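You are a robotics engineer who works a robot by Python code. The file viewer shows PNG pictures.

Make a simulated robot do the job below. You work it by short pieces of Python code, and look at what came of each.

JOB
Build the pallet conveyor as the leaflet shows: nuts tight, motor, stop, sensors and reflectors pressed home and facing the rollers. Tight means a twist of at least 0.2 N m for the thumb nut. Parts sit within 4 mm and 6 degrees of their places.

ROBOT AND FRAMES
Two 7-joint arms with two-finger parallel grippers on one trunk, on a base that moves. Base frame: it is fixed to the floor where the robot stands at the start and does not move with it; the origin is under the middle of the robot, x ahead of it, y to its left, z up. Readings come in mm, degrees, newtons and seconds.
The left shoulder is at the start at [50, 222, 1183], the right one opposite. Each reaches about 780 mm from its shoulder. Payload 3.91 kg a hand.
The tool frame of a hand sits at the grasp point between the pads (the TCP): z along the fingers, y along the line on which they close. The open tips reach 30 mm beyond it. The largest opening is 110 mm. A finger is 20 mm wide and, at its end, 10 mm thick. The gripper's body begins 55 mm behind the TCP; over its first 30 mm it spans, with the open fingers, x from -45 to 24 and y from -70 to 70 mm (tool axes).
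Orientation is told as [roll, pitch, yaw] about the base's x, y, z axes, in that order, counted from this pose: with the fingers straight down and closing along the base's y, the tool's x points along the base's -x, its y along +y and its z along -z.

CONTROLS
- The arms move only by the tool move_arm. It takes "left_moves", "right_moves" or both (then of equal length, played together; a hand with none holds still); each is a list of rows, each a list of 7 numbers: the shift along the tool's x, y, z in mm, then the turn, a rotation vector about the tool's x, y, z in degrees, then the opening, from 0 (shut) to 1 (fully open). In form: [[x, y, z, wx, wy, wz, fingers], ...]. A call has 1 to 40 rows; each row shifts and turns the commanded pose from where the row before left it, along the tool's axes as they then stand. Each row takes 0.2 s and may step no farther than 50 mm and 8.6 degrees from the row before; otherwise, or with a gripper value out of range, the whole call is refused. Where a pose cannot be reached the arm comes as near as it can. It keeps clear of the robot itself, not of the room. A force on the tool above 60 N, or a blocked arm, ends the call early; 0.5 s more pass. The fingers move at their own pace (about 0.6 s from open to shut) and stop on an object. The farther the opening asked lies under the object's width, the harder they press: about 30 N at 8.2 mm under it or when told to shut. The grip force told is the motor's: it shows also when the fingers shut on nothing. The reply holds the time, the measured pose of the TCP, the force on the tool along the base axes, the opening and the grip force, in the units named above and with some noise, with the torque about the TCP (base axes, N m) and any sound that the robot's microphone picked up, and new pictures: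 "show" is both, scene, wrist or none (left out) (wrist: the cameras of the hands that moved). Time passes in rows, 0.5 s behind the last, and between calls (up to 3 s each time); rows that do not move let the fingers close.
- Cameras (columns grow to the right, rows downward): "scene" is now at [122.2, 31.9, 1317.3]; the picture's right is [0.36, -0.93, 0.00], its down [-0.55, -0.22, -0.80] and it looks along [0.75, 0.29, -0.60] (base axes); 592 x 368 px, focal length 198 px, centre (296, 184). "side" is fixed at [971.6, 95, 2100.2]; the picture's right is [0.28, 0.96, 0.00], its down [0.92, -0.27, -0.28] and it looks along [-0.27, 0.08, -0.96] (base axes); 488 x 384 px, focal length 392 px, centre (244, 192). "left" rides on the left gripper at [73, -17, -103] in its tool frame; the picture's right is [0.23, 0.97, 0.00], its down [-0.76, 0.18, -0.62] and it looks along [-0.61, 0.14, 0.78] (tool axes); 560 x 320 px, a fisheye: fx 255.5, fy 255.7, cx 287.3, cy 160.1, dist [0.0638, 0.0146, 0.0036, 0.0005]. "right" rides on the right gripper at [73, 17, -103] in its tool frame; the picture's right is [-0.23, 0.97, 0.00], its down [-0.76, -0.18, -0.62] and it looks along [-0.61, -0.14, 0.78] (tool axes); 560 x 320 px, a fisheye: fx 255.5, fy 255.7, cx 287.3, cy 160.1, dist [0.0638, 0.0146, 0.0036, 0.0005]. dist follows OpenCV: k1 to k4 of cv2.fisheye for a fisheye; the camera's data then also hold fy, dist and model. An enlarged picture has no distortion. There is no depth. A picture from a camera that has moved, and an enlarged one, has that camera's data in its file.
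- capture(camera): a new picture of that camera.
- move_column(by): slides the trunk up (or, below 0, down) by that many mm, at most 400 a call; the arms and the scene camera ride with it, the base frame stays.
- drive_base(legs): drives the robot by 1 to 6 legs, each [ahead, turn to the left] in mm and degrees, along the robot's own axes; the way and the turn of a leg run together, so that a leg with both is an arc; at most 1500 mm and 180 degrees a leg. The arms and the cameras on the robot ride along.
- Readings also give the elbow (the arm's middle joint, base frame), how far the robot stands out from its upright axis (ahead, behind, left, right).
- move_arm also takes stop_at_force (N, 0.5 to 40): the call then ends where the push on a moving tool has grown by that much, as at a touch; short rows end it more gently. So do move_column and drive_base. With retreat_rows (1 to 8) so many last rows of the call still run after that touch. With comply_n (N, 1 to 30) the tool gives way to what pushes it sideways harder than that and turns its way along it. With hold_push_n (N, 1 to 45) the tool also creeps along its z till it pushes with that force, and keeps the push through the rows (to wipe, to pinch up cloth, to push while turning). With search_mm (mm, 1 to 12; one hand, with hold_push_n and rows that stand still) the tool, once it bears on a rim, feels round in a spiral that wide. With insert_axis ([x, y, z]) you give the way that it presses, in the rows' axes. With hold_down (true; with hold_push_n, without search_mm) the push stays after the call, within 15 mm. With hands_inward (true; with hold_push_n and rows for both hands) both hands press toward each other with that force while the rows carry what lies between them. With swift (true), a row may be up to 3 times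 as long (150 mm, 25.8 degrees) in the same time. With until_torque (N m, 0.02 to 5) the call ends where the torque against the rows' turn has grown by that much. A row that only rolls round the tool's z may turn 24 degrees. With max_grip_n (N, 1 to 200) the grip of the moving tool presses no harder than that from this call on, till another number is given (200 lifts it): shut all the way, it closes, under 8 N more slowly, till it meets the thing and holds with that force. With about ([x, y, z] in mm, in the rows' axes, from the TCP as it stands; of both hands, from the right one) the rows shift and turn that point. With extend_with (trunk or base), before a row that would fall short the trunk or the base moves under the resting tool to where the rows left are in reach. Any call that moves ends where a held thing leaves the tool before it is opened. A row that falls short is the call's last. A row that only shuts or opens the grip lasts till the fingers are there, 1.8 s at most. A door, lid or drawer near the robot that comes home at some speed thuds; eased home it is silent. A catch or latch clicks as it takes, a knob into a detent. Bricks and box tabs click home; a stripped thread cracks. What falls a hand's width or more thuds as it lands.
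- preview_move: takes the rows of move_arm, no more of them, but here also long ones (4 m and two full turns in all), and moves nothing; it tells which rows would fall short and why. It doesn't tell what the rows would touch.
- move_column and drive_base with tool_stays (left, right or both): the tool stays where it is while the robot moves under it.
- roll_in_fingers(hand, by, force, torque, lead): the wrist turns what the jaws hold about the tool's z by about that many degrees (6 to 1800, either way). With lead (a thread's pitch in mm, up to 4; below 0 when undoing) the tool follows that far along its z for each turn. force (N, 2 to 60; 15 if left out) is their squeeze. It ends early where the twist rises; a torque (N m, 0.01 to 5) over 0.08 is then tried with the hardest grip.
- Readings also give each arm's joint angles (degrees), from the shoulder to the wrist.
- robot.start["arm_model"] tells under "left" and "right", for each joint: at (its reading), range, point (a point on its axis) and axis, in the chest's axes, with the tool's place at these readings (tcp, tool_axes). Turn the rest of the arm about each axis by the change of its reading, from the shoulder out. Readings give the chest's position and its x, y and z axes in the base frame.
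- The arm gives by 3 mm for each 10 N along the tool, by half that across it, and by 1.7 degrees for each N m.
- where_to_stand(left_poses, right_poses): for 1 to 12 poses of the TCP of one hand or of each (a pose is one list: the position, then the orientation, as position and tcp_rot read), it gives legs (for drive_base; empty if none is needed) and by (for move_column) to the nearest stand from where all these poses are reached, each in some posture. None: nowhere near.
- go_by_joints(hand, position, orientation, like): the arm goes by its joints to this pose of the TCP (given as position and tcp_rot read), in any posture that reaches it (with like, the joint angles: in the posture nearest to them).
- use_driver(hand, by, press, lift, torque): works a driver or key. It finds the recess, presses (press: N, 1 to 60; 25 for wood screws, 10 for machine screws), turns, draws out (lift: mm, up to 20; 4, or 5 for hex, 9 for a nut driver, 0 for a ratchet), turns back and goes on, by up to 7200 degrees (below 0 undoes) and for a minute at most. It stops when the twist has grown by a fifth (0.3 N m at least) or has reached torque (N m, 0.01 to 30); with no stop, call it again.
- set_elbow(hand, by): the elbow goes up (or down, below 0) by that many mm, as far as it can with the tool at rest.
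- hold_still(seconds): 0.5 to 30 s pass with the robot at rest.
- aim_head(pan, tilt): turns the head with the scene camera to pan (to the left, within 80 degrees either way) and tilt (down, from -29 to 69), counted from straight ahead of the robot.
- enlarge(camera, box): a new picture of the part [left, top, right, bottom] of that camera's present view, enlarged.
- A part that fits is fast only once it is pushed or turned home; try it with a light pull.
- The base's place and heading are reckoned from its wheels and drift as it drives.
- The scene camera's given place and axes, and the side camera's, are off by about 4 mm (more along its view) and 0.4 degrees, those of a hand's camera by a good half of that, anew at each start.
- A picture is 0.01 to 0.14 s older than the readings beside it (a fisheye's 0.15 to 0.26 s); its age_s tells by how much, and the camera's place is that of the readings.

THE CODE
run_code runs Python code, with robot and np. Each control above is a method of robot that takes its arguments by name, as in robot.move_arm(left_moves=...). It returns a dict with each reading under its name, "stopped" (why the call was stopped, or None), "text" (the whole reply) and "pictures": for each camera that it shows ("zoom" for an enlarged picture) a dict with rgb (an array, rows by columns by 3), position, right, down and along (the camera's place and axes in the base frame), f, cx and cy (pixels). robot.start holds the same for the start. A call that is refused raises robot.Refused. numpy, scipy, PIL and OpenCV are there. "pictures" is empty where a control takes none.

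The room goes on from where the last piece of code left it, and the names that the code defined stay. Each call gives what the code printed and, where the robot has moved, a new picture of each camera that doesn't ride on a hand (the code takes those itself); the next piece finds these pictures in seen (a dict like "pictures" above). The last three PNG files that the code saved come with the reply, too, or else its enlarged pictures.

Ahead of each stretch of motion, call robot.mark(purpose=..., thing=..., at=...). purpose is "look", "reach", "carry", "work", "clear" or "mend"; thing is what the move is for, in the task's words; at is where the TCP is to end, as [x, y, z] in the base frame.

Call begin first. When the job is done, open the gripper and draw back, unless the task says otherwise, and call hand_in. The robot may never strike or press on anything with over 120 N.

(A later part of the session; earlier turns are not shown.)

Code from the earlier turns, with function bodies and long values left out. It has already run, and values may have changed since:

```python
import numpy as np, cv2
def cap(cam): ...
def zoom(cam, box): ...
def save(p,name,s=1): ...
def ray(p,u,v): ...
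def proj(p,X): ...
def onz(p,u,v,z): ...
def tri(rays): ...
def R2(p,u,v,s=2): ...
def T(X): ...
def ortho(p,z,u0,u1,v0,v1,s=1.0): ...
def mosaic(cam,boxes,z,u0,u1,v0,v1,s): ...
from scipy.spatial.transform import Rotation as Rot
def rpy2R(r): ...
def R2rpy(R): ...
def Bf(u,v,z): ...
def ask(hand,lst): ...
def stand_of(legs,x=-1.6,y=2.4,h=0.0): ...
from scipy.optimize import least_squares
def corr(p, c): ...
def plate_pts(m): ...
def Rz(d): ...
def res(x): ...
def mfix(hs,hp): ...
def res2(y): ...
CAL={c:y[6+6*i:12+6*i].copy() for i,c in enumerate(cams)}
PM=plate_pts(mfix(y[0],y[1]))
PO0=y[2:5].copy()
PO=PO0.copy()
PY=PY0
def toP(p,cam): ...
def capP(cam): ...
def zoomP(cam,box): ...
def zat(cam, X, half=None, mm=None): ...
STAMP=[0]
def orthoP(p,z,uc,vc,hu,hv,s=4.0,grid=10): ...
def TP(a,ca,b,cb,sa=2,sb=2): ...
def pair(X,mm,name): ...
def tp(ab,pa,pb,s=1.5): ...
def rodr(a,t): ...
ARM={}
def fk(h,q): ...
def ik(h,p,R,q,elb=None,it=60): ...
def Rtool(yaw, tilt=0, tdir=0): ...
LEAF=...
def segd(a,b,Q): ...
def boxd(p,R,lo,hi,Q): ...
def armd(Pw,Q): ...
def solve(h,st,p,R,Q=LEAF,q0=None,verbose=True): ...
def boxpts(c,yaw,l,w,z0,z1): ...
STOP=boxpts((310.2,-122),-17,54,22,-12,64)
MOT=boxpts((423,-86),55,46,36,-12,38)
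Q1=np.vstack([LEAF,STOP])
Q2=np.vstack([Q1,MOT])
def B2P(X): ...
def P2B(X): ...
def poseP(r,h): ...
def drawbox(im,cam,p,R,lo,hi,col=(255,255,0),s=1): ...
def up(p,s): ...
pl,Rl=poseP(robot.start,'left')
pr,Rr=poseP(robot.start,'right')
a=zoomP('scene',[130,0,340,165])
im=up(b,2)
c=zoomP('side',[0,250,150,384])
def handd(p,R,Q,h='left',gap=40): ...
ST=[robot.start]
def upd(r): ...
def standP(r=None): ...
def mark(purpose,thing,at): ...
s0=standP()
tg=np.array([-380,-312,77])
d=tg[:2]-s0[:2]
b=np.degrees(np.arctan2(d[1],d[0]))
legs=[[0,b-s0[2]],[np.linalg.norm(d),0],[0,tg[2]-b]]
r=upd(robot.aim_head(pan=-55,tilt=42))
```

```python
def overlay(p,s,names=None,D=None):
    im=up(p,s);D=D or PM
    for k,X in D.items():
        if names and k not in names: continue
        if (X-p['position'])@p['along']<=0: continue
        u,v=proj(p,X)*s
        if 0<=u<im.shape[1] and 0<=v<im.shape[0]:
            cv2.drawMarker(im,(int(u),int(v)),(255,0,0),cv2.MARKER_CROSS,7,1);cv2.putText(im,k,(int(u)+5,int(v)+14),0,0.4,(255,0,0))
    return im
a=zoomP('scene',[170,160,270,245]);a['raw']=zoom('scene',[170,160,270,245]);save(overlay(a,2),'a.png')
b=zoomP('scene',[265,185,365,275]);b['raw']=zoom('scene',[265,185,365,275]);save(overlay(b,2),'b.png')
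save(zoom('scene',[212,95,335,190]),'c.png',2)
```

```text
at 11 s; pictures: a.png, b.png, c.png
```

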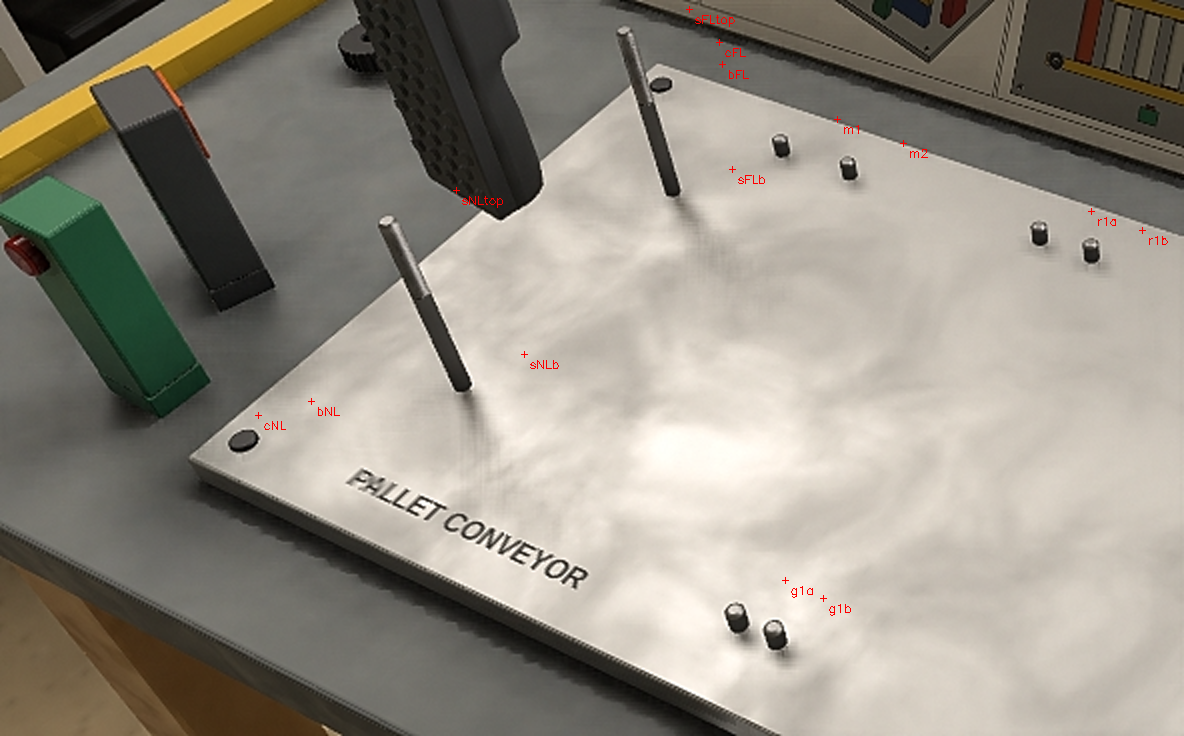

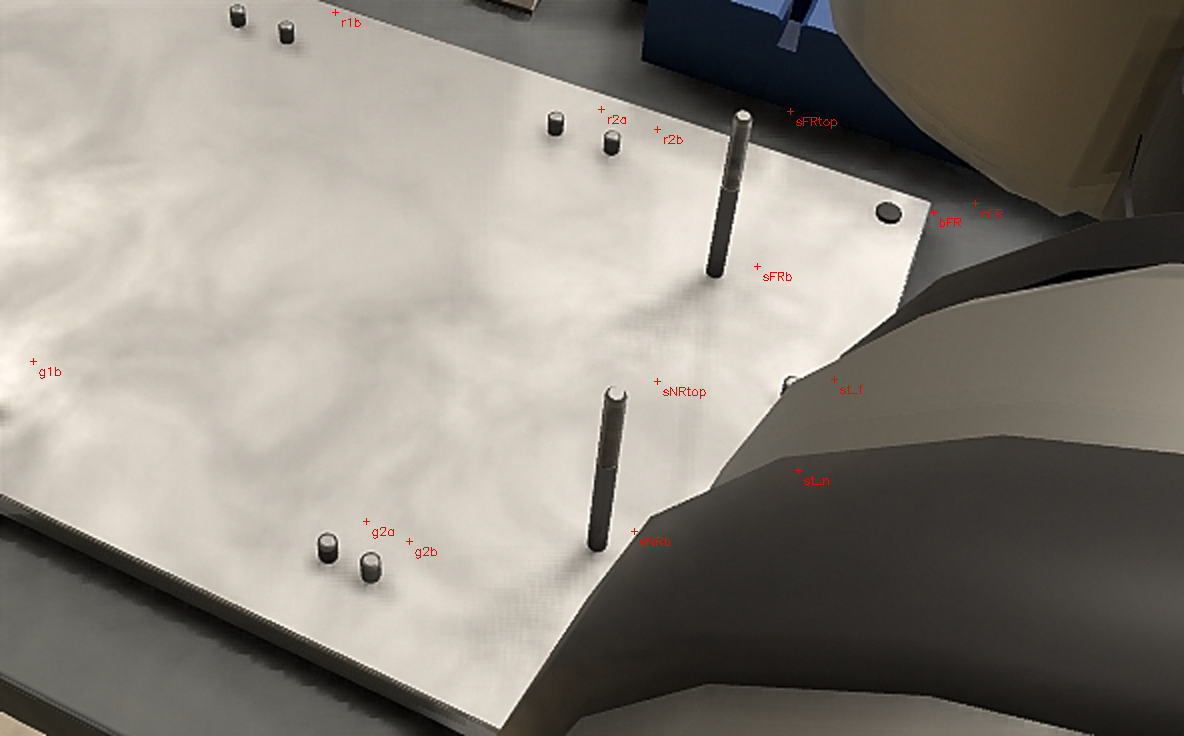

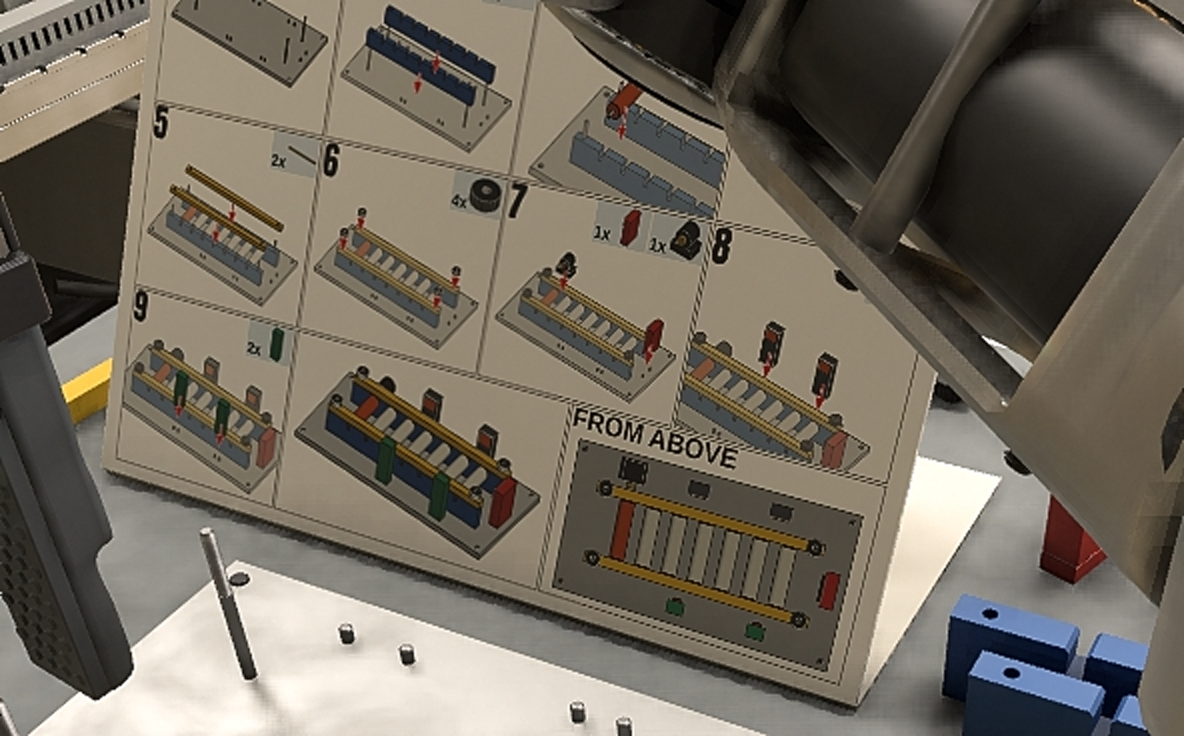

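```python
OBS=[]  # later calibration data: (stand id, feature, cam, raw picture, u, v)
SID=[1]
def locate(lst,s=2,zsig=0.7,store=True):
    global PO,PY
    def f(y):
        R=Rz(y[3]);r=[]
        for k,cam,raw,u,v in lst: r+=list((proj(corr(raw,CAL[cam]),y[:3]+R@PM[k])-(u/s,v/s))/0.5)
        return np.r_[r,(y[2]-PO0[2])/zsig]
    o=least_squares(f,np.r_[PO,PY]);e=o.fun[:-1].reshape(-1,2)*.5
    print('plate',o.x,'change',o.x-np.r_[PO,PY],'rms px',np.sqrt((e**2).mean()).round(2),'max',np.abs(e).max().round(2))
    PO=o.x[:3].copy();PY=o.x[3]
    if store:
        for k,cam,raw,u,v in lst: OBS.append((SID[0],k,cam,raw,u/s,v/s))
A_=a['raw'];B_=b['raw']
locate([(k,'scene',A_,u,v) for k,u,v in [('cNL',189,459),('bNL',243,439),('sNLtop',387,221),('sNLb',463,385),('sFLtop',624,32),('sFLb',673,192),('bFL',661,84),('cFL',658,64),('m1',780,139),('m2',848,161),('r1a',1039,227),('r1b',1091,244),('g1a',735,609),('g1b',774,627)]]+
 [(k,'scene',B_,u,v) for k,u,v in [('r2a',556,117),('r2b',612,136),('sFRtop',744,116),('sFRb',715,272),('bFR',889,212),('cFR',931,203),('sNRtop',617,393),('sNRb',597,545),('g2a',328,540),('g2b',371,559),('cNR',501,729)]])
st=standP();print(st,(st[:2]+Rz(st[2])[:2,:2]@[50,-222]))
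for tw in (319,280):
  s_=[st[0],st[1],st[2],tw]
  for t in (22,27):
    R=Rtool(235,t,235);p=np.array([423,-86,20])-14*R[:,2]
    print('motor',tw,t);solve('right',s_,p,R,Q1)
  for t,d in ((27,-125),(30,-125),(33,-128)):
    R=Rtool(d,t,d); p=np.array([415.5,-14,-4])-27*R[:,2]
    print('nut',t,d);solve('right',s_,p,R,Q1)
```

```text
plate [583.54 279.18 852.4   22.14] change [-13.72  16.96 -11.25   1.24] rms px 15.71 max 90.68
[-382.52 -331.15   81.46  329.8 ] [-155.56 -314.66]
motor 319 22
  hand clr 27 dist 570
    q [  98.   75. -147.   35.  -33.   46.  -32.] elbow [ 140. -271.  314.] clr 65
    q [  74.   79. -103.   35.  -57.   51.  -26.] elbow [ 141. -287.  294.] clr 68
    q [  38.   53.   43.   35. -164.   79.  -37.] elbow [ 105. -238.  195.] clr 62
motor 319 27
  hand clr 21 dist 559
    q [ 104.   81. -147.   43.  -40.   39.  -30.] elbow [ 142. -297.  317.] clr 77
    q [ 34.  83. -52.  43. -71.  48. -22.] elbow [ 140. -318.  281.] clr 79
    q [  33.   49.   51.   43. -164.   79.  -39.] elbow [  94. -241.  172.] clr 71
nut 27 -125
  hand clr 26 dist 574
    q [  90.   67. -146.   32.  -23.   40.  -32.] elbow [ 130. -230.  302.] clr 16
    q [  44.   49.   37.   32. -164.   70.  -34.] elbow [  94. -210.  194.] clr 14
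nut 30 -125
  hand clr 27 dist 567
    q [  93.   70. -146.   38.  -26.   34.  -31.] elbow [ 134. -244.  308.] clr 23
    q [  40.   46.   42.   38. -164.   70.  -35.] elbow [  86. -213.  177.] clr 20
nut 33 -128
  hand clr 24 dist 558
    q [  96.   73. -145.   44.  -35.   28.  -23.] elbow [ 138. -259.  313.] clr 26
    q [  96.   73. -146.   44.  -34.   28.  -23.] elbow [ 137. -258.  314.] clr 25
    q [  35.   43.   45.   44. -164.   69.  -32.] elbow [  76. -217.  159.] clr 21
motor 280 22
  hand clr 27 dist 564
    q [ 113.   80. -147.   40.  -50.   51.  -25.] elbow [ 142. -292.  289.] clr 69
    q [ 103.   81. -131.   40.  -58.   53.  -23.] elbow [ 142. -298.  281.] clr 69
    q [  40.   54.   41.   40. -164.   85.  -36.] elbow [ 108. -237.  164.] clr 63
motor 280 27
  hand clr 21 dist 553
    q [ 120.   85. -147.   47.  -59.   47.  -21.] elbow [ 143. -321.  283.] clr 79
    q [  35.   51.   49.   47. -164.   85.  -38.] elbow [  98. -240.  142.] clr 72
nut 27 -125
  hand clr 26 dist 567
    q [ 103.   71. -147.   38.  -38.   42.  -24.] elbow [ 136. -250.  287.] clr 20
    q [ 101.   72. -143.   38.  -42.   43.  -23.] elbow [ 136. -252.  284.] clr 21
    q [  44.   49.   36.   38. -164.   77.  -32.] elbow [  96. -210.  158.] clr 16
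nut 30 -125
  hand clr 27 dist 559
    q [ 106.   74. -147.   43.  -43.   38.  -22.] elbow [ 139. -265.  289.] clr 27
    q [ 106.   74. -147.   43.  -43.   38.  -22.] elbow [ 139. -265.  289.] clr 27
    q [  41.   47.   41.   43. -164.   77.  -33.] elbow [  89. -213.  143.] clr 22
nut 33 -128
  hand clr 24 dist 549
    q [ 109.   77. -147.   49.  -52.   33.  -13.] elbow [ 141. -281.  289.] clr 28
    q [ 109.   77. -147.   49.  -52.   33.  -13.] elbow [ 141. -281.  289.] clr 28
    q [  37.   45.   43.   49. -164.   75.  -29.] elbow [  80. -216.  126.] clr 23
at 11 s; pictures: none, as the robot has not moved
```

```python
lst=[(k,c,raw,u*2,v*2) for sid,k,c,raw,u,v in OBS if k!='cNR'];OBS.clear()
locate(lst)
st=standP();print(st,(st[:2]+Rz(st[2])[:2,:2]@[50,-222]))
for tw in (319,280):
    s_=[st[0],st[1],st[2],tw]
    R=Rtool(235,27,235);p=np.array([423,-86,20])-14*R[:,2]
    print('motor',tw);solve('right',s_,p,R,Q1)
    for t,d in ((32,-126),):
        R=Rtool(d,t,d); p=np.array([415.5,-14,-4])-27*R[:,2]
        print('nut',t,d);solve('right',s_,p,R,Q1)
print(poseP(ST[0],'right'))
```

```text
plate [580.28 266.57 863.42  22.9 ] change [ -3.26 -12.61  11.02   0.76] rms px 0.45 max 1.56
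[-378.99 -315.68   80.7   318.78] [-151.82 -302.21]
motor 319
  hand clr 21 dist 553
    q [ 109.   84. -147.   47.  -47.   39.  -27.] elbow [ 147. -304.  317.] clr 77
    q [  31.   48.   53.   47. -164.   81.  -40.] elbow [  93. -234.  163.] clr 70
nut 32 -126
  hand clr 27 dist 554
    q [  98.   75. -146.   46.  -36.   29.  -25.] elbow [ 144. -259.  316.] clr 27
    q [  98.   75. -145.   46.  -37.   29.  -25.] elbow [ 144. -260.  315.] clr 27
    q [  34.   43.   47.   46. -164.   72.  -35.] elbow [  79. -209.  154.] clr 22
motor 280
  hand clr 21 dist 546
    q [ 121.   89. -142.   51.  -67.   48.  -19.] elbow [ 145. -328.  275.] clr 79
    q [-65. 127. -44.  51.  58.  45. -71.] elbow [ 117. -186.  339.] clr 56
nut 32 -126
  hand clr 27 dist 546
    q [ 112.   79. -147.   51.  -54.   35.  -15.] elbow [ 146. -282.  289.] clr 31
    q [ 112.   79. -147.   51.  -54.   35.  -15.] elbow [ 146. -282.  289.] clr 31
    q [  36.   44.   45.   51. -164.   78.  -33.] elbow [  83. -208.  123.] clr 23
(array([-213.9 ,  -16.87,  275.68]), array([[-0.16, -0.99, -0.  ],
       [-0.99,  0.16, -0.  ],
       [ 0.  ,  0.  , -1.  ]]))
at 11 s; pictures: none, as the robot has not moved
```

```python
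def cur(h): return poseP(ST[0],h)
GAP={'left':110.,'right':110.}
def path(h,wps,blend=60,vmax=46,wmax=8.0,ease=(2,3),start=None,gap0=None):
    """wps: list of (p,R,gap); returns poses, smooth corners, eased ends"""
    p0,R0_=start or cur(h)
    W=[(np.array(p0,float),R0_,GAP[h] if gap0 is None else gap0)]
    for w in wps: W.append((np.array(w[0],float),W[-1][1] if w[1] is None else w[1],W[-1][2] if len(w)<3 or w[2] is None else w[2]))
    def at(i,t):
        a,b=W[i],W[i+1];rv=Rot.from_matrix(a[1].T@b[1]).as_rotvec()
        return a[0]+(b[0]-a[0])*t,a[1]@Rot.from_rotvec(rv*t).as_matrix(),a[2]+(b[2]-a[2])*t
    def mix(a,b,t):
        rv=Rot.from_matrix(a[1].T@b[1]).as_rotvec();return a[0]+(b[0]-a[0])*t,a[1]@Rot.from_rotvec(rv*t).as_matrix(),a[2]+(b[2]-a[2])*t
    n=len(W)-1;L=[max(np.linalg.norm(W[i+1][0]-W[i][0]),1e-6) for i in range(n)]
    bl=[0]+list(blend if hasattr(blend,'__len__') else [blend]*(n-1))+[0]
    D=[]
    for i in range(n):
        t0=min(bl[i]/L[i],0.5);t1=1-min(bl[i+1]/L[i],0.5)
        D+=[at(i,t) for t in np.linspace(t0,t1,30)]
        if i<n-1:
            a=at(i,t1);c=at(i+1,min(bl[i+1]/L[i+1],0.5))
            D+=[mix(mix(a,W[i+1],t),mix(W[i+1],c,t),t) for t in np.linspace(0,1,20)]
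    c=[0]
    for a,b in zip(D[:-1],D[1:]):
        c.append(c[-1]+max(np.linalg.norm(b[0]-a[0])/vmax,np.degrees(Rot.from_matrix(a[1].T@b[1]).magnitude())/wmax,1e-9))
    c=np.array(c);Tt=c[-1]
    for N in range(1,200):
        v=np.array([min(1,(k+1)/(ease[0]+1),(N-k)/(ease[1]+1)) for k in range(N)])
        if v.sum()>=Tt: break
    s=np.cumsum(v)/v.sum()*Tt;out=[W[0]]
    for x in s:
        j=min(np.searchsorted(c,x),len(c)-1);j=max(j,1)
        out.append(mix(D[j-1],D[j],np.clip((x-c[j-1])/(c[j]-c[j-1]),0,1)))
    return out
def rows(ps):
    out=[]
    for a,b in zip(ps[:-1],ps[1:]):
        out.append([round(float(x),3) for x in list(a[1].T@(b[0]-a[0]))+list(np.degrees(Rot.from_matrix(a[1].T@b[1]).as_rotvec()))]+[round(float(np.clip(b[2]/110,0,1)),4)])
    return out
def fingd(p,R,g,Q):
    return min(boxd(p,R,(-10,g/2,-55),(10,g/2+12,30),Q),boxd(p,R,(-10,-g/2-12,-55),(10,-g/2,30),Q))
def check(h,ps,Q=None,pv=True,q=None,st=None):
    Q=LEAF if Q is None else Q
    st=standP() if st is None else st;Rb=Rz(st[2]);o=np.array([st[0],st[1],st[3]]);q=np.array(ST[0][h+'_joint angles'] if q is None else q);rec=[];qs=[]
    for p,R,g in ps[1:]:
        q,err,P=ik(h,Rb.T@(p-o),Rb.T@R,q,it=25);Pw=P@Rb.T+o
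        rec.append((err,armd(Pw,Q),handd(p,R,Q,h,g),fingd(p,R,g,Q)));qs.append(q)
    rec=np.array(rec);qs=np.array(qs)
    print(h,len(ps)-1,'rows; ik err %.1f; clr arm %.0f@%d hand %.0f@%d fing %.0f@%d'%(rec[:,0].max(),rec[:,1].min(),rec[:,1].argmin(),rec[:,2].min(),rec[:,2].argmin(),rec[:,3].min(),rec[:,3].argmin()),'q end',q.round(0),'elbow',Pw[3].round(0),'q7 rng',qs[:,6].min().round(0),qs[:,6].max().round(0))
    if pv:
        rw=rows(ps)
        if len(rw)>40: print('too many rows')
        else: print(robot.preview_move(**{h+'_moves':rw})['text'])
    return q
CMD={}
def brief(r,hs):
    for h in hs:
        p,R=poseP(r,h);s=''
        if h in CMD: s=' err %s %s'%((p-CMD[h][0]).round(1),np.degrees(Rot.from_matrix(R@CMD[h][1].T).as_rotvec()).round(2))
        print(h,'at',p.round(1),s,'F',(Rz(PY).T@r[h+'_ft_force']).round(1),'T',(Rz(PY).T@r[h+'_torque']).round(2),'gap',r[h+'_finger_gap'],'grip',r[h+'_finger_force'],'q',np.round(r[h+'_joint angles']),'elb',B2P(r[h+'_elbow']).round(0))
    known=('time','left_','right_','trunk','robot x','stands out','chest','head pan')
    ex=[l for l in r['text'].split('\n') if not l.startswith(known)]
    print('t',r['time'],'stand',standP(r).round(1),'stopped',r['stopped'],*ex)
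def run(h,ps,**kw):
    r=upd(robot.move_arm(**{h+'_moves':rows(ps)},**kw));CMD[h]=ps[-1];GAP[h]=ps[-1][2];brief(r,[h]);return r
Rm=Rtool(235,27,235);pm=np.array([423,-86,20])+Rz(145)@[3,0,0]-14*Rm[:,2]
ps=path('right',[([30,-110,240],Rtool(-5,5,235),100),([270,-225,170],Rtool(-95,22,235),80),(pm-75*Rm[:,2],Rm,72)],blend=100)
check('right',ps,Q2)
```

```text
right 29 rows; ik err 0.0; clr arm 84@28 hand 60@27 fing 17@26 q end [ 88.  99. -99.  65. -80.  53. -11.] elbow [ 137. -379.  317.] q7 rng -87.0 -11.0
every row is in reach
at 11 s; pictures: scene, side
```

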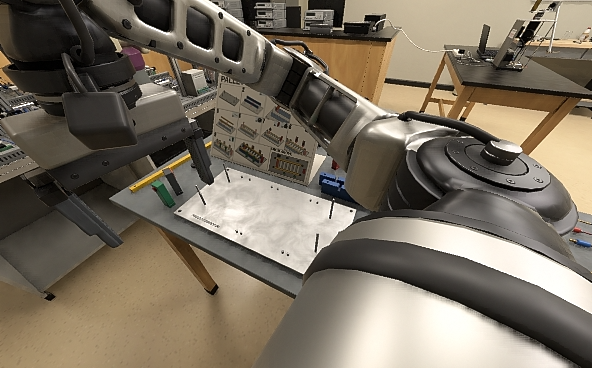

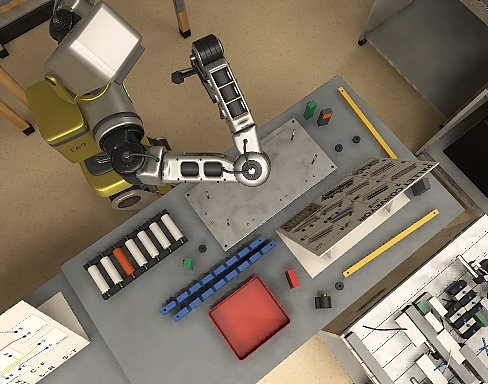

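```python
ps=path('right',[([30,-110,250],Rtool(-5,5,235),100),([320,-215,190],Rtool(-100,24,235),72),(pm-75*Rm[:,2],Rm,66)],blend=100)
check('right',ps,Q2,pv=False)
mark('reach','motor',pm)
r=run('right',ps)
p=capP('right');im=up(p,2)
drawbox(im,p,np.array([423,-86,0]),Rz(55),(-23,-17,-12),(23,17,5),s=2)
for X in ([415.5,-14,2.3],[399.8,32.9,2],[401.9,-72.6,20.5]): cv2.drawMarker(im,tuple((proj(p,X)*2).astype(int)),(255,0,0),cv2.MARKER_CROSS,9,1)
save(im,'a.png')
```

```text
right 29 rows; ik err 0.0; clr arm 84@28 hand 61@27 fing 23@26 q end [ 87.  99. -98.  65. -80.  53. -11.] elbow [ 137. -379.  317.] q7 rng -87.0 -11.0
right at [ 395.8 -114.    99.6]  err [-1.6  3.4  0.3] [-0.07 -0.28 -0.04] F [ 0.7  0.7 -0.1] T [-0.01 -0.05  0.01] gap 66.8 grip 0.1 q [ 104.  100. -111.   66.  -85.   56.  -10.] elb [ 136. -381.  303.]
t 17.0 stand [-379.  -315.7   80.7  318.4] stopped None right joints allow a turn about the tool's z of: [180.0, -160.0]
at 17 s; pictures: scene, side, a.png
```

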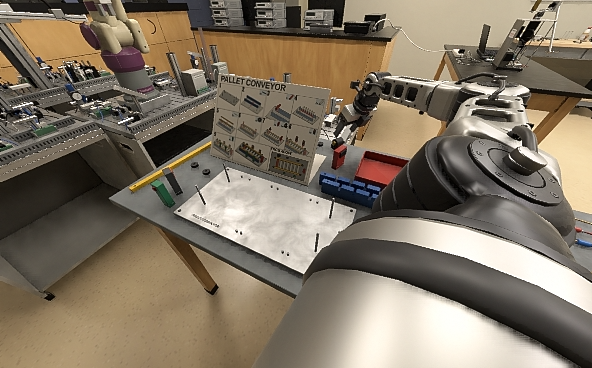

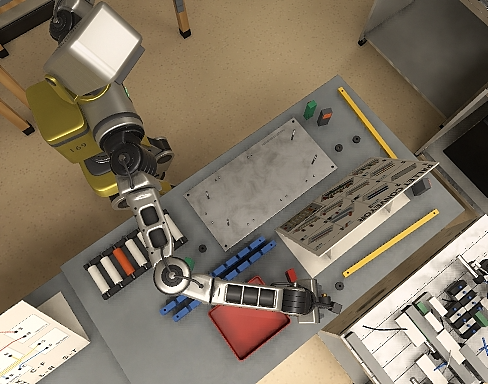

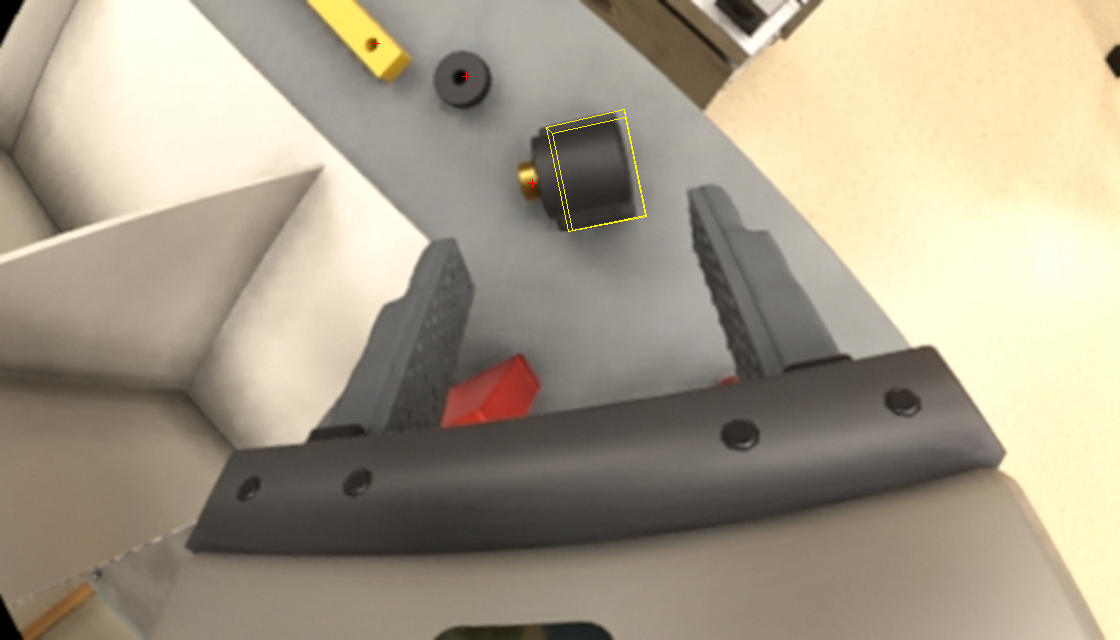

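```python
c=robot.capture(camera='right');print(c.keys(),c['text'])
def toolcam(raw,h):
    pass
save(zoom('scene',[212,72,335,135]),'b.png',2)
z=zat('right',[420,-55,5],mm=70);im=up(z,1.6)
drawbox(im,z,np.array([423,-86,0]),Rz(55),(-23,-17,-12),(23,17,5),s=1.6)
for X in ([415.5,-14,2.3],[399.8,32.9,2],[401.9,-72.6,20.5]): cv2.drawMarker(im,tuple((proj(z,X)*1.6).astype(int)),(255,0,0),cv2.MARKER_CROSS,9,1)
save(im,'a.png')
print(z['raw']['position'],ST[0]['right_position'],rpy2R(ST[0]['right_tcp_rot']).T@(z['raw']['position']-ST[0]['right_position']))
```

```text
dict_keys(['stopped', 'text', 'taken', 'pictures']) taken
[1009.3  329.2 1087. ] [989.2, 315.6, 963.0] [  72.05   17.37 -102.33]
at 17 s; pictures: b.png, a.png
```

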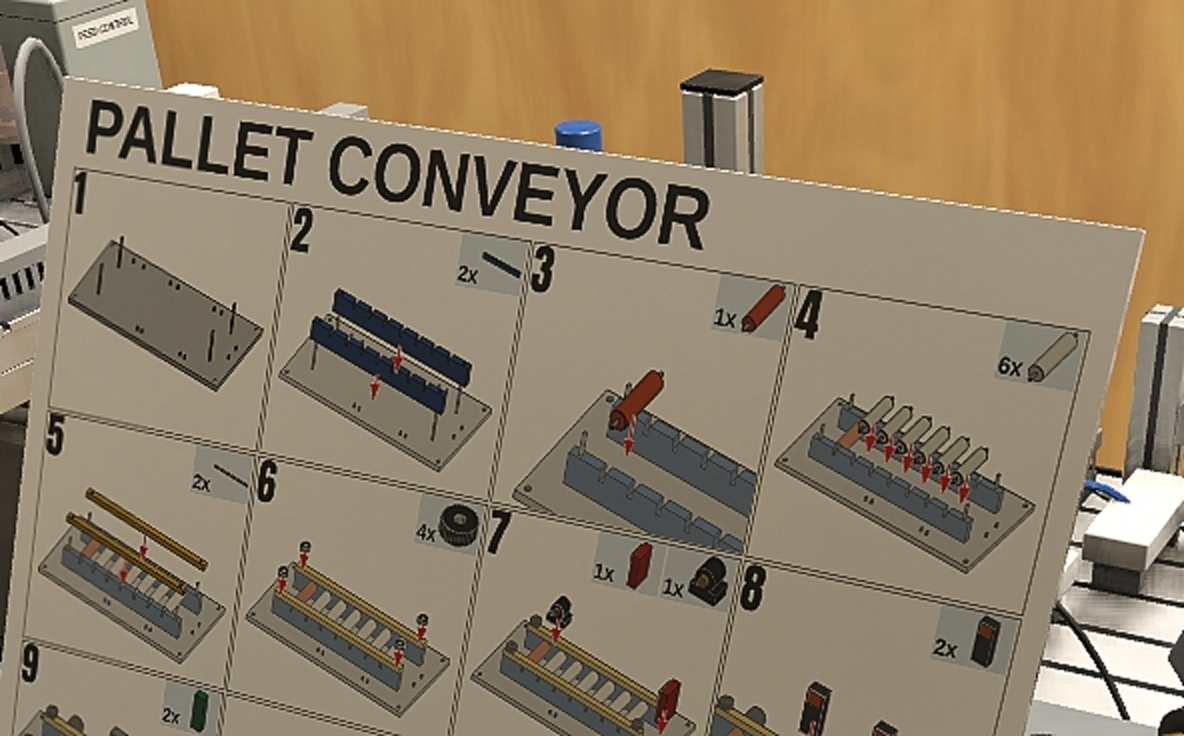

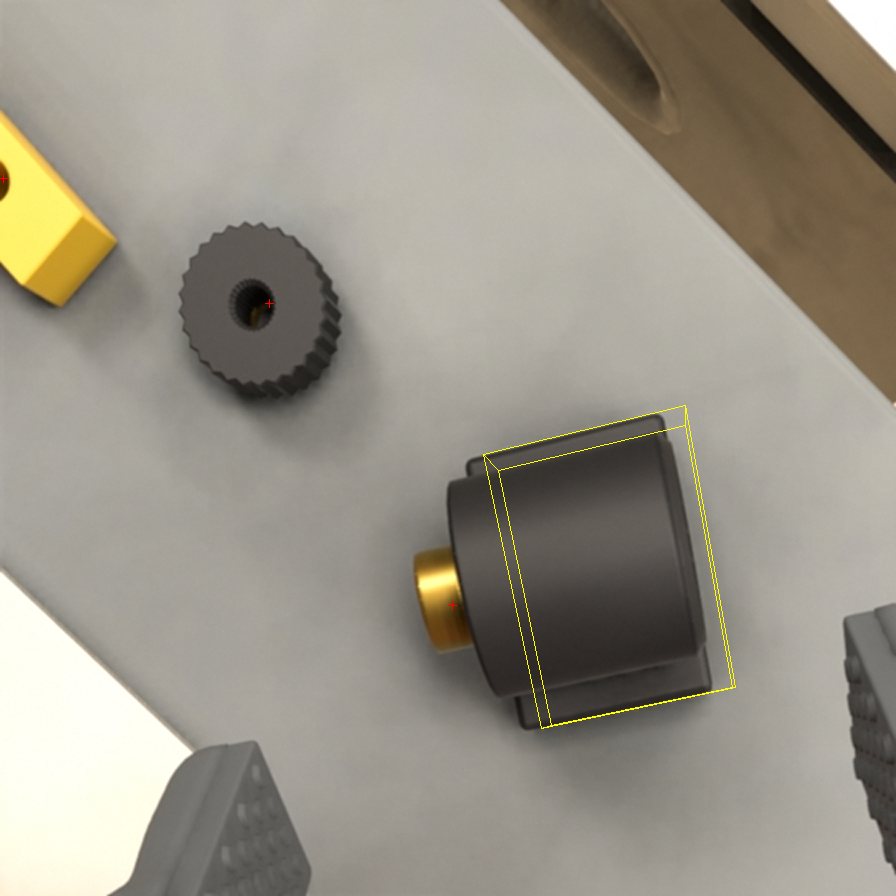

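```python
cs=np.array([onz(z,u/1.6,v/1.6,5) for u,v in [(467,460),(662,413),(712,692),(523,731)]]);print(cs,cs.mean(0))
nutF=onz(z,252/1.6,304/1.6,2.3);print(nutF)
mc=cs.mean(0);e=(cs[0]-cs[3]+cs[1]-cs[2]);print(np.degrees(np.arctan2(e[1],e[0])))
pm=np.array([mc[0],mc[1],20])+Rz(145)@[3.5,0,0]-14*Rm[:,2]
ps=path('right',[(pm-40*Rm[:,2],Rm,62),(pm,Rm,62)],blend=20,vmax=30,ease=(1,2))
Qs=Q1+np.r_[mc[:2]-[423,-86],0]
check('right',ps,Qs,pv=False)
ps+= [(pm,Rm,0)]
r=run('right',ps)
save(cap('right'),'a.png',2)
```

```text
[[ 419.71  -55.99    5.  ]
 [ 446.72  -75.      5.  ]
 [ 420.49 -112.26    5.  ]
 [ 393.45  -93.16    5.  ]] [420.09 -84.1    5.  ]
[413.48 -11.76   2.3 ]
54.801587763651455
right 4 rows; ik err 0.0; clr arm 74@1 hand 21@3 fing 37@2 q end [  96.   86. -128.   50.  -57.   41.  -22.] elbow [ 146. -314.  310.] q7 rng -22.0 -11.0
right at [415.7 -87.9  32.6]  err [ 2.1 -0.6  0.1] [0.28 0.57 0.32] F [ 0.3  0.4 -0.4] T [-0.04 -0.02  0.05] gap 41.5 grip 30.2 q [  93.   85. -126.   48.  -54.   42.  -25.] elb [ 146. -311.  309.]
t 19.0 stand [-379.  -315.7   80.7  318.4] stopped None right joints allow a turn about the tool's z of: [200.0, -150.0]
at 19 s; pictures: scene, side, a.png
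```

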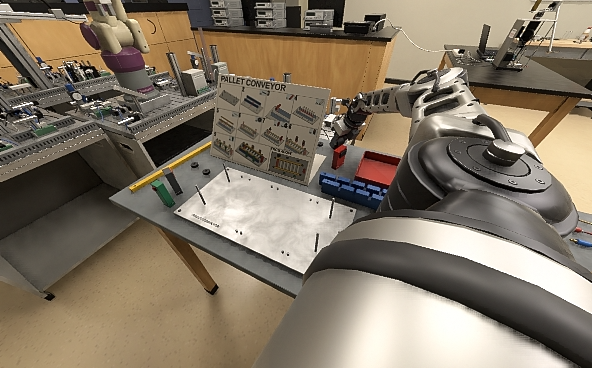

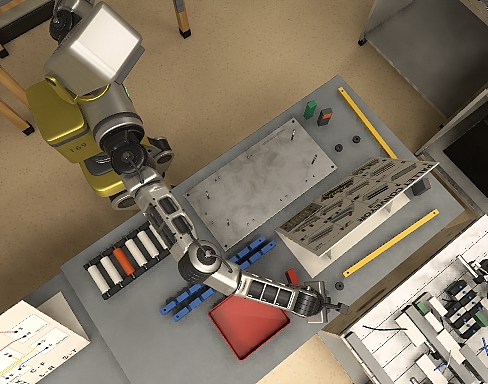

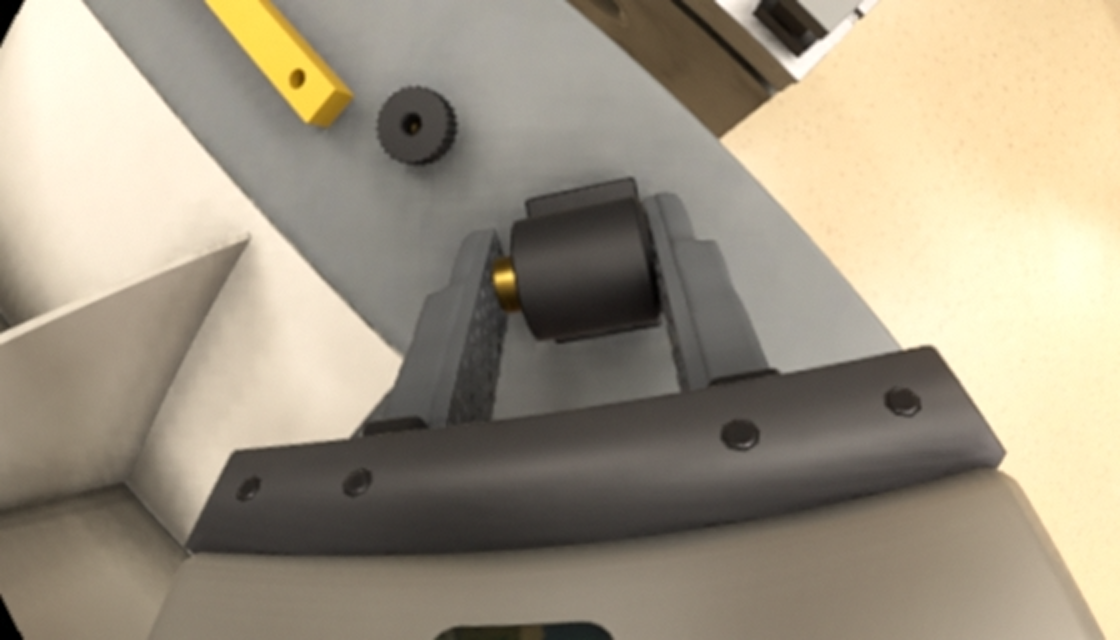

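```python
p0,Rc=cur('right')
Rd=Rz(35)@Rm; pd=np.array([88,-467,33.0])
ps=path('right',[(pm+[8,-12,80],Rm,0),([380,-230,135],Rz(8)@Rm,0),(pd+[20,10,85],Rd,0),(pd,Rd,0)],blend=[35,80,45],vmax=42,ease=(2,4))
check('right',ps,Q1,pv=True)
mark('carry','motor',pd)
r=run('right',ps)
```

```text
right 19 rows; ik err 376.2; clr arm 73@1 hand 28@0 fing 55@0 q end [152. 147. -48. 132. -83. 115. -74.] elbow [   1. -453.  111.] q7 rng -74.0 -17.0
every row is in reach
right at [  85.9 -468.3   33.3]  err [-2.1 -1.3  0.3] [ 0.   -0.71 -0.16] F [3.3 0.9 9.3] T [ 0.03 -0.03 -0.02] gap 41.5 grip 30.1 q [  42.  141. -143.  111.   27.   38. -162.] elb [  12. -493.  475.]
t 24.1 stand [-378.9 -315.7   80.7  320. ] stopped None right joints allow a turn about the tool's z of: [360.0, -20.0]
at 24 s; pictures: scene, side
```

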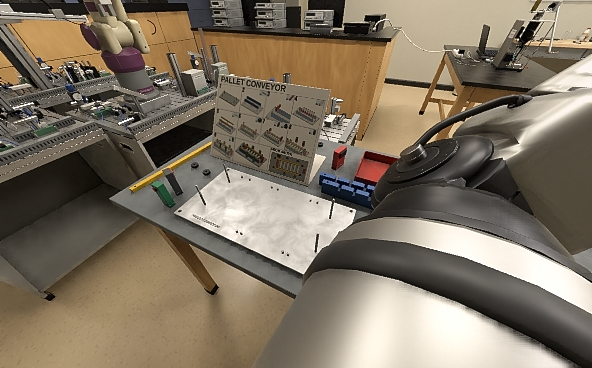

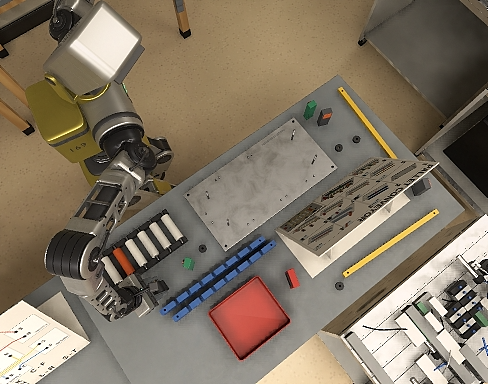

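```python
LOG=[]
def run(h,ps,**kw):
    m0=cur(h)
    r=upd(robot.move_arm(**{h+'_moves':rows(ps)},**kw));CMD[h]=ps[-1];GAP[h]=ps[-1][2];LOG.append((h,m0,ps[0],ps[-1],cur(h),r));brief(r,[h]);return r
Rn=Rtool(-126,32,-126);pn=np.array([nutF[0],nutF[1],-1.2])-26*Rn[:,2]
p0,Rc=cur('right')
ps=[(p0,Rc,0),(p0,Rc,58)]+path('right',[(p0-50*Rc[:,2]+[0,0,15],Rc,58),([330,-230,170],Rtool(-110,28,-110),50),(pn-65*Rn[:,2]+[8,0,8],Rn,42)],blend=[25,90],gap0=58)[1:]
OFF=np.r_[mc[:2]-[423,-86],0]
print(ST[0]['right_joint angles'])
check('right',ps,Q1+OFF)
```

```text
[42.1, 141.2, -142.7, 110.8, 27.1, 37.8, -162.3]
right 17 rows; ik err 0.0; clr arm 28@16 hand 19@16 fing 36@13 q end [-51. 128. -37.  63.  46.  30. -70.] elbow [ 111. -200.  416.] q7 rng -162.0 -70.0
every row is in reach
at 24 s; pictures: scene, side
```

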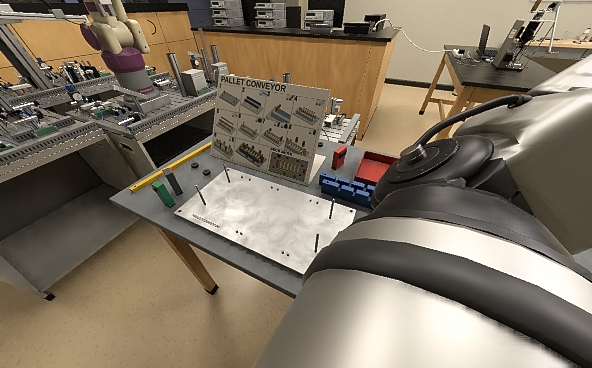

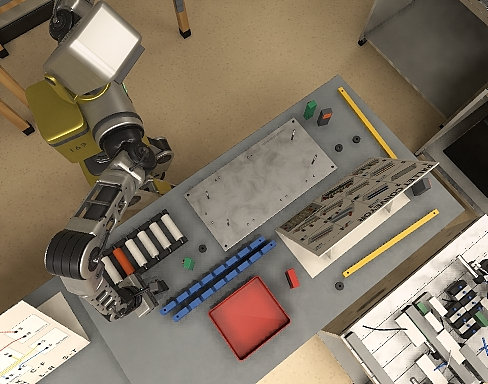

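```python
ps=[(p0,Rc,0),(p0,Rc,58)]+path('right',[(p0-50*Rc[:,2]+[0,0,15],Rc,58),([340,-235,160],Rtool(-110,28,-110),50),(pn-60*Rn[:,2]+[14,-14,0],Rn,42)],blend=[25,90],gap0=58)[1:]
check('right',ps,Q1+OFF,pv=False)
mark('reach','thumb nut',pn)
r=run('right',ps)
z=zat('right',nutF,mm=60);im=up(z,1.4)
cv2.drawMarker(im,tuple((proj(z,nutF)*1.4).astype(int)),(255,0,0),cv2.MARKER_CROSS,9,1)
save(im,'a.png')
```

```text
right 17 rows; ik err 0.0; clr arm 42@16 hand 33@16 fing 26@13 q end [-52. 124. -35.  61.  43.  29. -70.] elbow [ 120. -212.  405.] q7 rng -162.0 -70.0
right at [402.2 -61.1  68.9]  err [ 1.5  1.6 -2.8] [-0.01  0.32  0.16] F [ 0.4 -0.3  0.8] T [ 0.01  0.02 -0.02] gap 42.8 grip 0.0 q [-53. 123. -33.  59.  40.  30. -68.] elb [ 121. -213.  399.]
t 29.1 stand [-379.  -315.7   80.7  319.6] stopped None right joints allow a turn about the tool's z of: [250.0, -160.0]
at 29 s; pictures: scene, side, a.png
```

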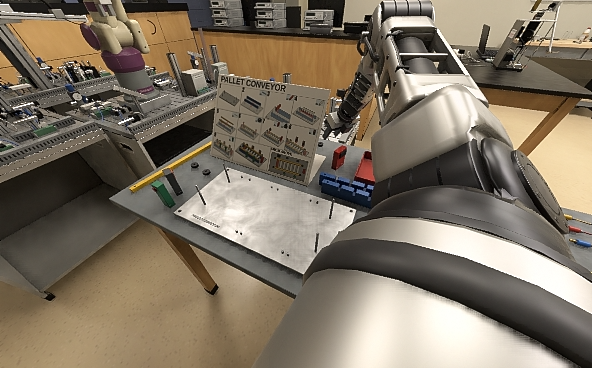

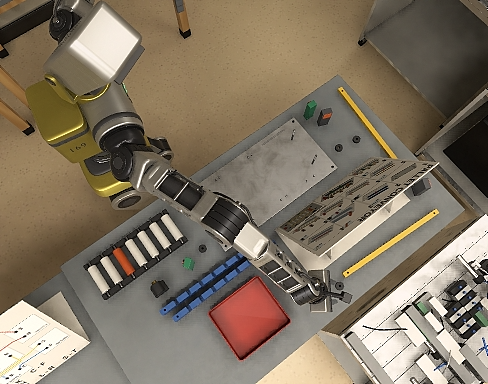

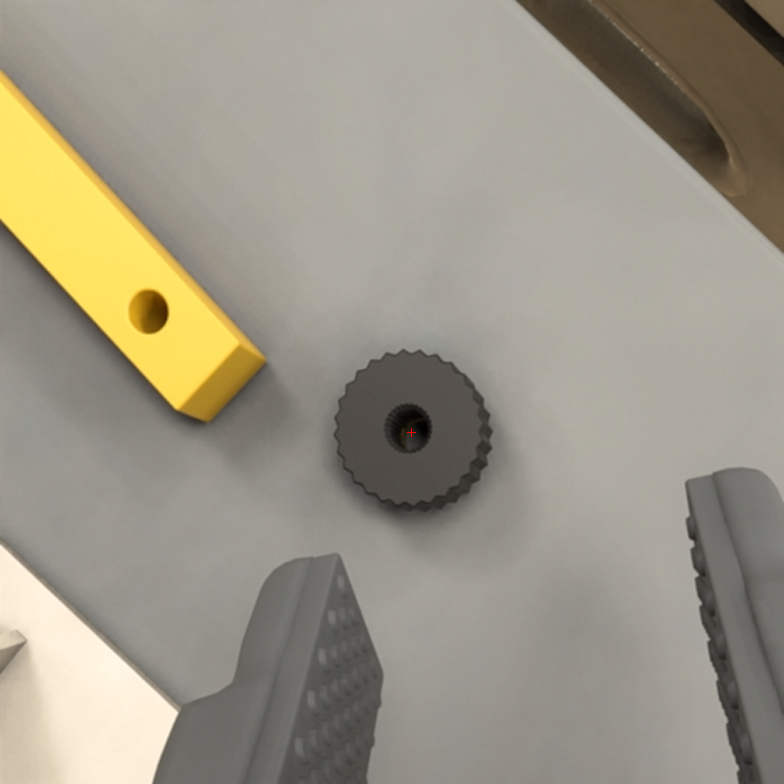

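```python
nutF=onz(z,408/1.4,428/1.4,2.3);print(nutF,'dia',np.linalg.norm(onz(z,334/1.4,432/1.4,2.3)-onz(z,485/1.4,425/1.4,2.3)))
pn=np.array([nutF[0],nutF[1],-1.0])-26*Rn[:,2]
ps=path('right',[(pn-25*Rn[:,2]+[2,-2,0],Rn,40),(pn,Rn,40)],blend=15,vmax=22,ease=(1,2))
q=check('right',ps,Q1+OFF,pv=False)
ps+=[(pn,Rn,0)]
```

```text
[413.59 -10.81   2.3 ] dia 25.824910032963032
right 5 rows; ik err 49.2; clr arm 5@4 hand 22@2 fing 52@4 q end [-66. 119.  -9.  47.  24.  27. -55.] elbow [ 129. -209.  359.] q7 rng -68.0 -55.0
at 29 s; pictures: none, as the robot has not moved
```

```python
def ik(h,p,R,q,elb=None,it=60):
    q=np.array(q,float);rg=ARM[h]['rng']
    for k in range(it):
        t,Rt,P,X=fk(h,q)
        e=np.r_[p-t,200*Rot.from_matrix(R@Rt.T).as_rotvec()]
        if (elb is None or k>=it-10) and np.linalg.norm(e)<0.05: break
        J0=np.vstack([np.cross(X,t-P).T,200*X.T]);free=np.ones(7)
        for j in range(3):
            J=J0*free
            dq=J.T@np.linalg.solve(J@J.T+9*np.eye(6),e)
            if elb is not None and k<it-10:
                Je=np.cross(X,P[3]-P).T;Je[:,3:]=0
                N=(np.eye(7)-np.linalg.pinv(J)@J)*free;JN=Je@N
                dq=dq+free*(N@(JN.T@np.linalg.solve(JN@JN.T+400*np.eye(3),elb-P[3]))*0.5)
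            hit=((q<=rg[:,0]+1e-6)&(dq<0))|((q>=rg[:,1]-1e-6)&(dq>0))
            if not hit.any(): break
            free[hit]=0
        m=np.abs(dq).max()
        if m>0.3: dq*=0.3/m
        q=np.clip(q+np.degrees(dq),rg[:,0],rg[:,1])
    t,Rt,P,X=fk(h,q)
    return q,np.linalg.norm(np.r_[p-t,200*Rot.from_matrix(R@Rt.T).as_rotvec()]),P
check('right',ps,Q1+OFF,pv=True)
st=standP();Rb=Rz(st[2]);o=np.array([st[0],st[1],st[3]])
for e in ([120,-150,400],[130,-210,400],[140,-260,380],[150,-300,320]):
    q,err,P=ik('right',Rb.T@(pn-o),Rb.T@Rn,ST[0]['right_joint angles'],Rb.T@(np.array(e)-o));Pw=P@Rb.T+o
    print(q.round(0),round(err,1),Pw[3].round(0),round(armd(Pw,Q1+OFF)))
```

```text
right 6 rows; ik err 19.0; clr arm 19@2 hand 22@2 fing 52@4 q end [-66. 111.   5.  50. -13.  22. -35.] elbow [ 139. -242.  345.] q7 rng -68.0 -35.0
right hand would fall short: row 4, 5 (row 4: joint 1 at its end (1 is at the shoulder); short by 8.0 mm and 0.0 degrees; another posture of the arm reaches the last pose; with extend_with the robot looks for a place from which the rows are in reach)
[-66. 116.  -6.  51.  11.  22. -49.] 15.0 [ 133. -222.  354.] 21
[-66. 111.   4.  50. -10.  22. -37.] 19.5 [ 139. -240.  346.] 23
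[-66. 116.  -6.  51.  12.  22. -49.] 13.9 [ 133. -221.  354.] 21
[-66. 115.  -4.  50.   6.  22. -46.] 19.5 [ 135. -226.  352.] 21
at 29 s; pictures: scene, side
```

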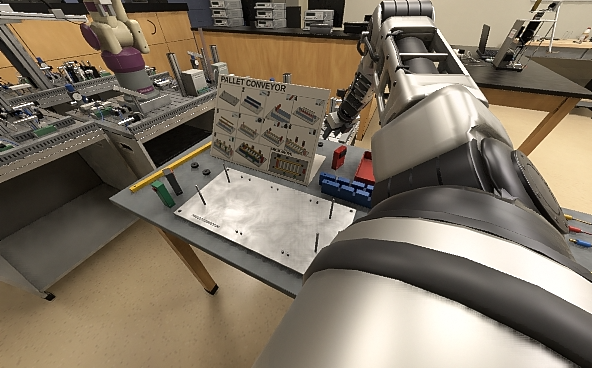

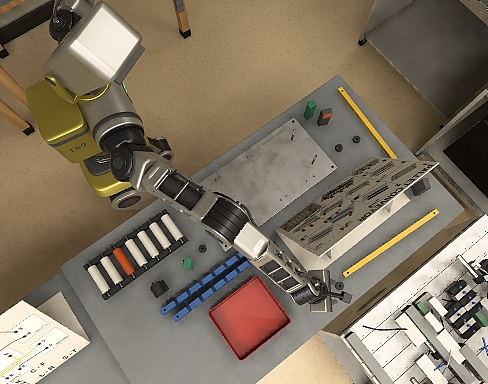

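```python
p0,Rc=cur('right')
for dz in (-25,-35):
    s_=standP()+[0,0,0,dz]
    pa=p0+[0,0,dz]
    print(dz,'clr at hover',handd(pa,Rc,Q1+OFF,'right',40),fingd(pa,Rc,42,Q1+OFF))
    ps=path('right',[(pn-18*Rn[:,2]+[0,0,0],Rn,40),(pn,Rn,40)],blend=12,vmax=18,ease=(1,2),start=(pa,Rc))
    check('right',ps,Q1+OFF,pv=False,st=s_)
    print(np.array([x[0] for x in ps]))
```

```text
-25 clr at hover 15.072411607865542 51.472373574884244
right 5 rows; ik err 0.0; clr arm 14@3 hand 19@0 fing 52@3 q end [-66. 123. -19.  50.  33.  29. -58.] elbow [ 123. -196.  341.] q7 rng -67.0 -58.0
[[402.15 -61.07  43.88]
 [401.66 -54.3   42.25]
 [400.69 -40.75  38.98]
 [401.41 -28.59  32.58]
 [404.05 -23.96  25.  ]
 [405.5  -21.96  21.05]]
-35 clr at hover 9.808010407300298 48.17012887416364
right 5 rows; ik err 0.0; clr arm 12@4 hand 14@0 fing 52@3 q end [-65. 126. -25.  51.  42.  31. -62.] elbow [ 117. -185.  338.] q7 rng -67.0 -62.0
[[402.15 -61.07  33.88]
 [401.67 -54.38  34.4 ]
 [400.71 -40.99  35.43]
 [401.48 -28.39  32.09]
 [404.1  -23.88  24.85]
 [405.5  -21.96  21.05]]
at 29 s; pictures: none, as the robot has not moved
```

```python
for dz in (0,-20):
  for t,d in ((36,-120),(40,-120),(40,-126),(36,-112),(44,-120)):
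    R_=Rtool(d,t,d);p_=np.array([nutF[0],nutF[1],-0.5])-26.5*R_[:,2]
    s_=standP()+[0,0,0,dz];pa=p0+[0,0,dz]
    ps=path('right',[(p_-18*R_[:,2]+[0,0,8],R_,40),(p_,R_,40)],blend=12,vmax=18,ease=(1,2),start=(pa,Rc))
    print(dz,t,d,end=' ');check('right',ps,Q1+OFF,pv=False,st=s_)
```

```text
0 36 -120 right 5 rows; ik err 18.5; clr arm 36@2 hand 22@4 fing 52@4 q end [-66. 113.  -5.  50.  24.  23. -69.] elbow [ 137. -234.  349.] q7 rng -76.0 -59.0
0 40 -120 right 5 rows; ik err 12.9; clr arm 43@0 hand 14@3 fing 52@4 q end [-66. 108.   2.  52.  21.  20. -73.] elbow [ 142. -254.  340.] q7 rng -83.0 -72.0
0 40 -126 right 5 rows; ik err 0.1; clr arm 35@3 hand 15@3 fing 52@4 q end [-66. 111.  -0.  55.  22.  16. -66.] elbow [ 140. -243.  345.] q7 rng -80.0 -66.0
0 36 -112 right 5 rows; ik err 33.4; clr arm 44@0 hand 23@4 fing 53@4 q end [-66. 107.   7.  47.   4.  27. -67.] elbow [ 143. -260.  338.] q7 rng -78.0 -66.0
0 44 -120 right 5 rows; ik err 10.3; clr arm 46@0 hand 7@3 fing 52@4 q end [-66. 106.   5.  55.  30.  17. -85.] elbow [ 144. -266.  335.] q7 rng -90.0 -73.0
-20 36 -120 right 5 rows; ik err 0.0; clr arm 33@4 hand 20@0 fing 52@4 q end [-66. 119. -15.  50.  38.  29. -73.] elbow [ 130. -213.  338.] q7 rng -75.0 -70.0
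-20 40 -120 right 5 rows; ik err 0.0; clr arm 44@4 hand 14@3 fing 52@4 q end [-63. 115. -13.  53.  41.  25. -81.] elbow [ 135. -229.  339.] q7 rng -82.0 -72.0
-20 40 -126 right 5 rows; ik err 0.0; clr arm 34@4 hand 15@3 fing 52@4 q end [-60. 117. -15.  58.  43.  19. -78.] elbow [ 132. -225.  348.] q7 rng -78.0 -71.0
-20 36 -112 right 5 rows; ik err 17.2; clr arm 45@0 hand 20@0 fing 53@4 q end [-66. 113.  -6.  45.  24.  33. -74.] elbow [ 138. -235.  328.] q7 rng -80.0 -66.0
-20 44 -120 right 5 rows; ik err 0.0; clr arm 44@4 hand 7@2 fing 52@4 q end [-59. 110.  -8.  56.  41.  21. -88.] elbow [ 140. -252.  334.] q7 rng -89.0 -73.0
at 29 s; pictures: none, as the robot has not moved
```

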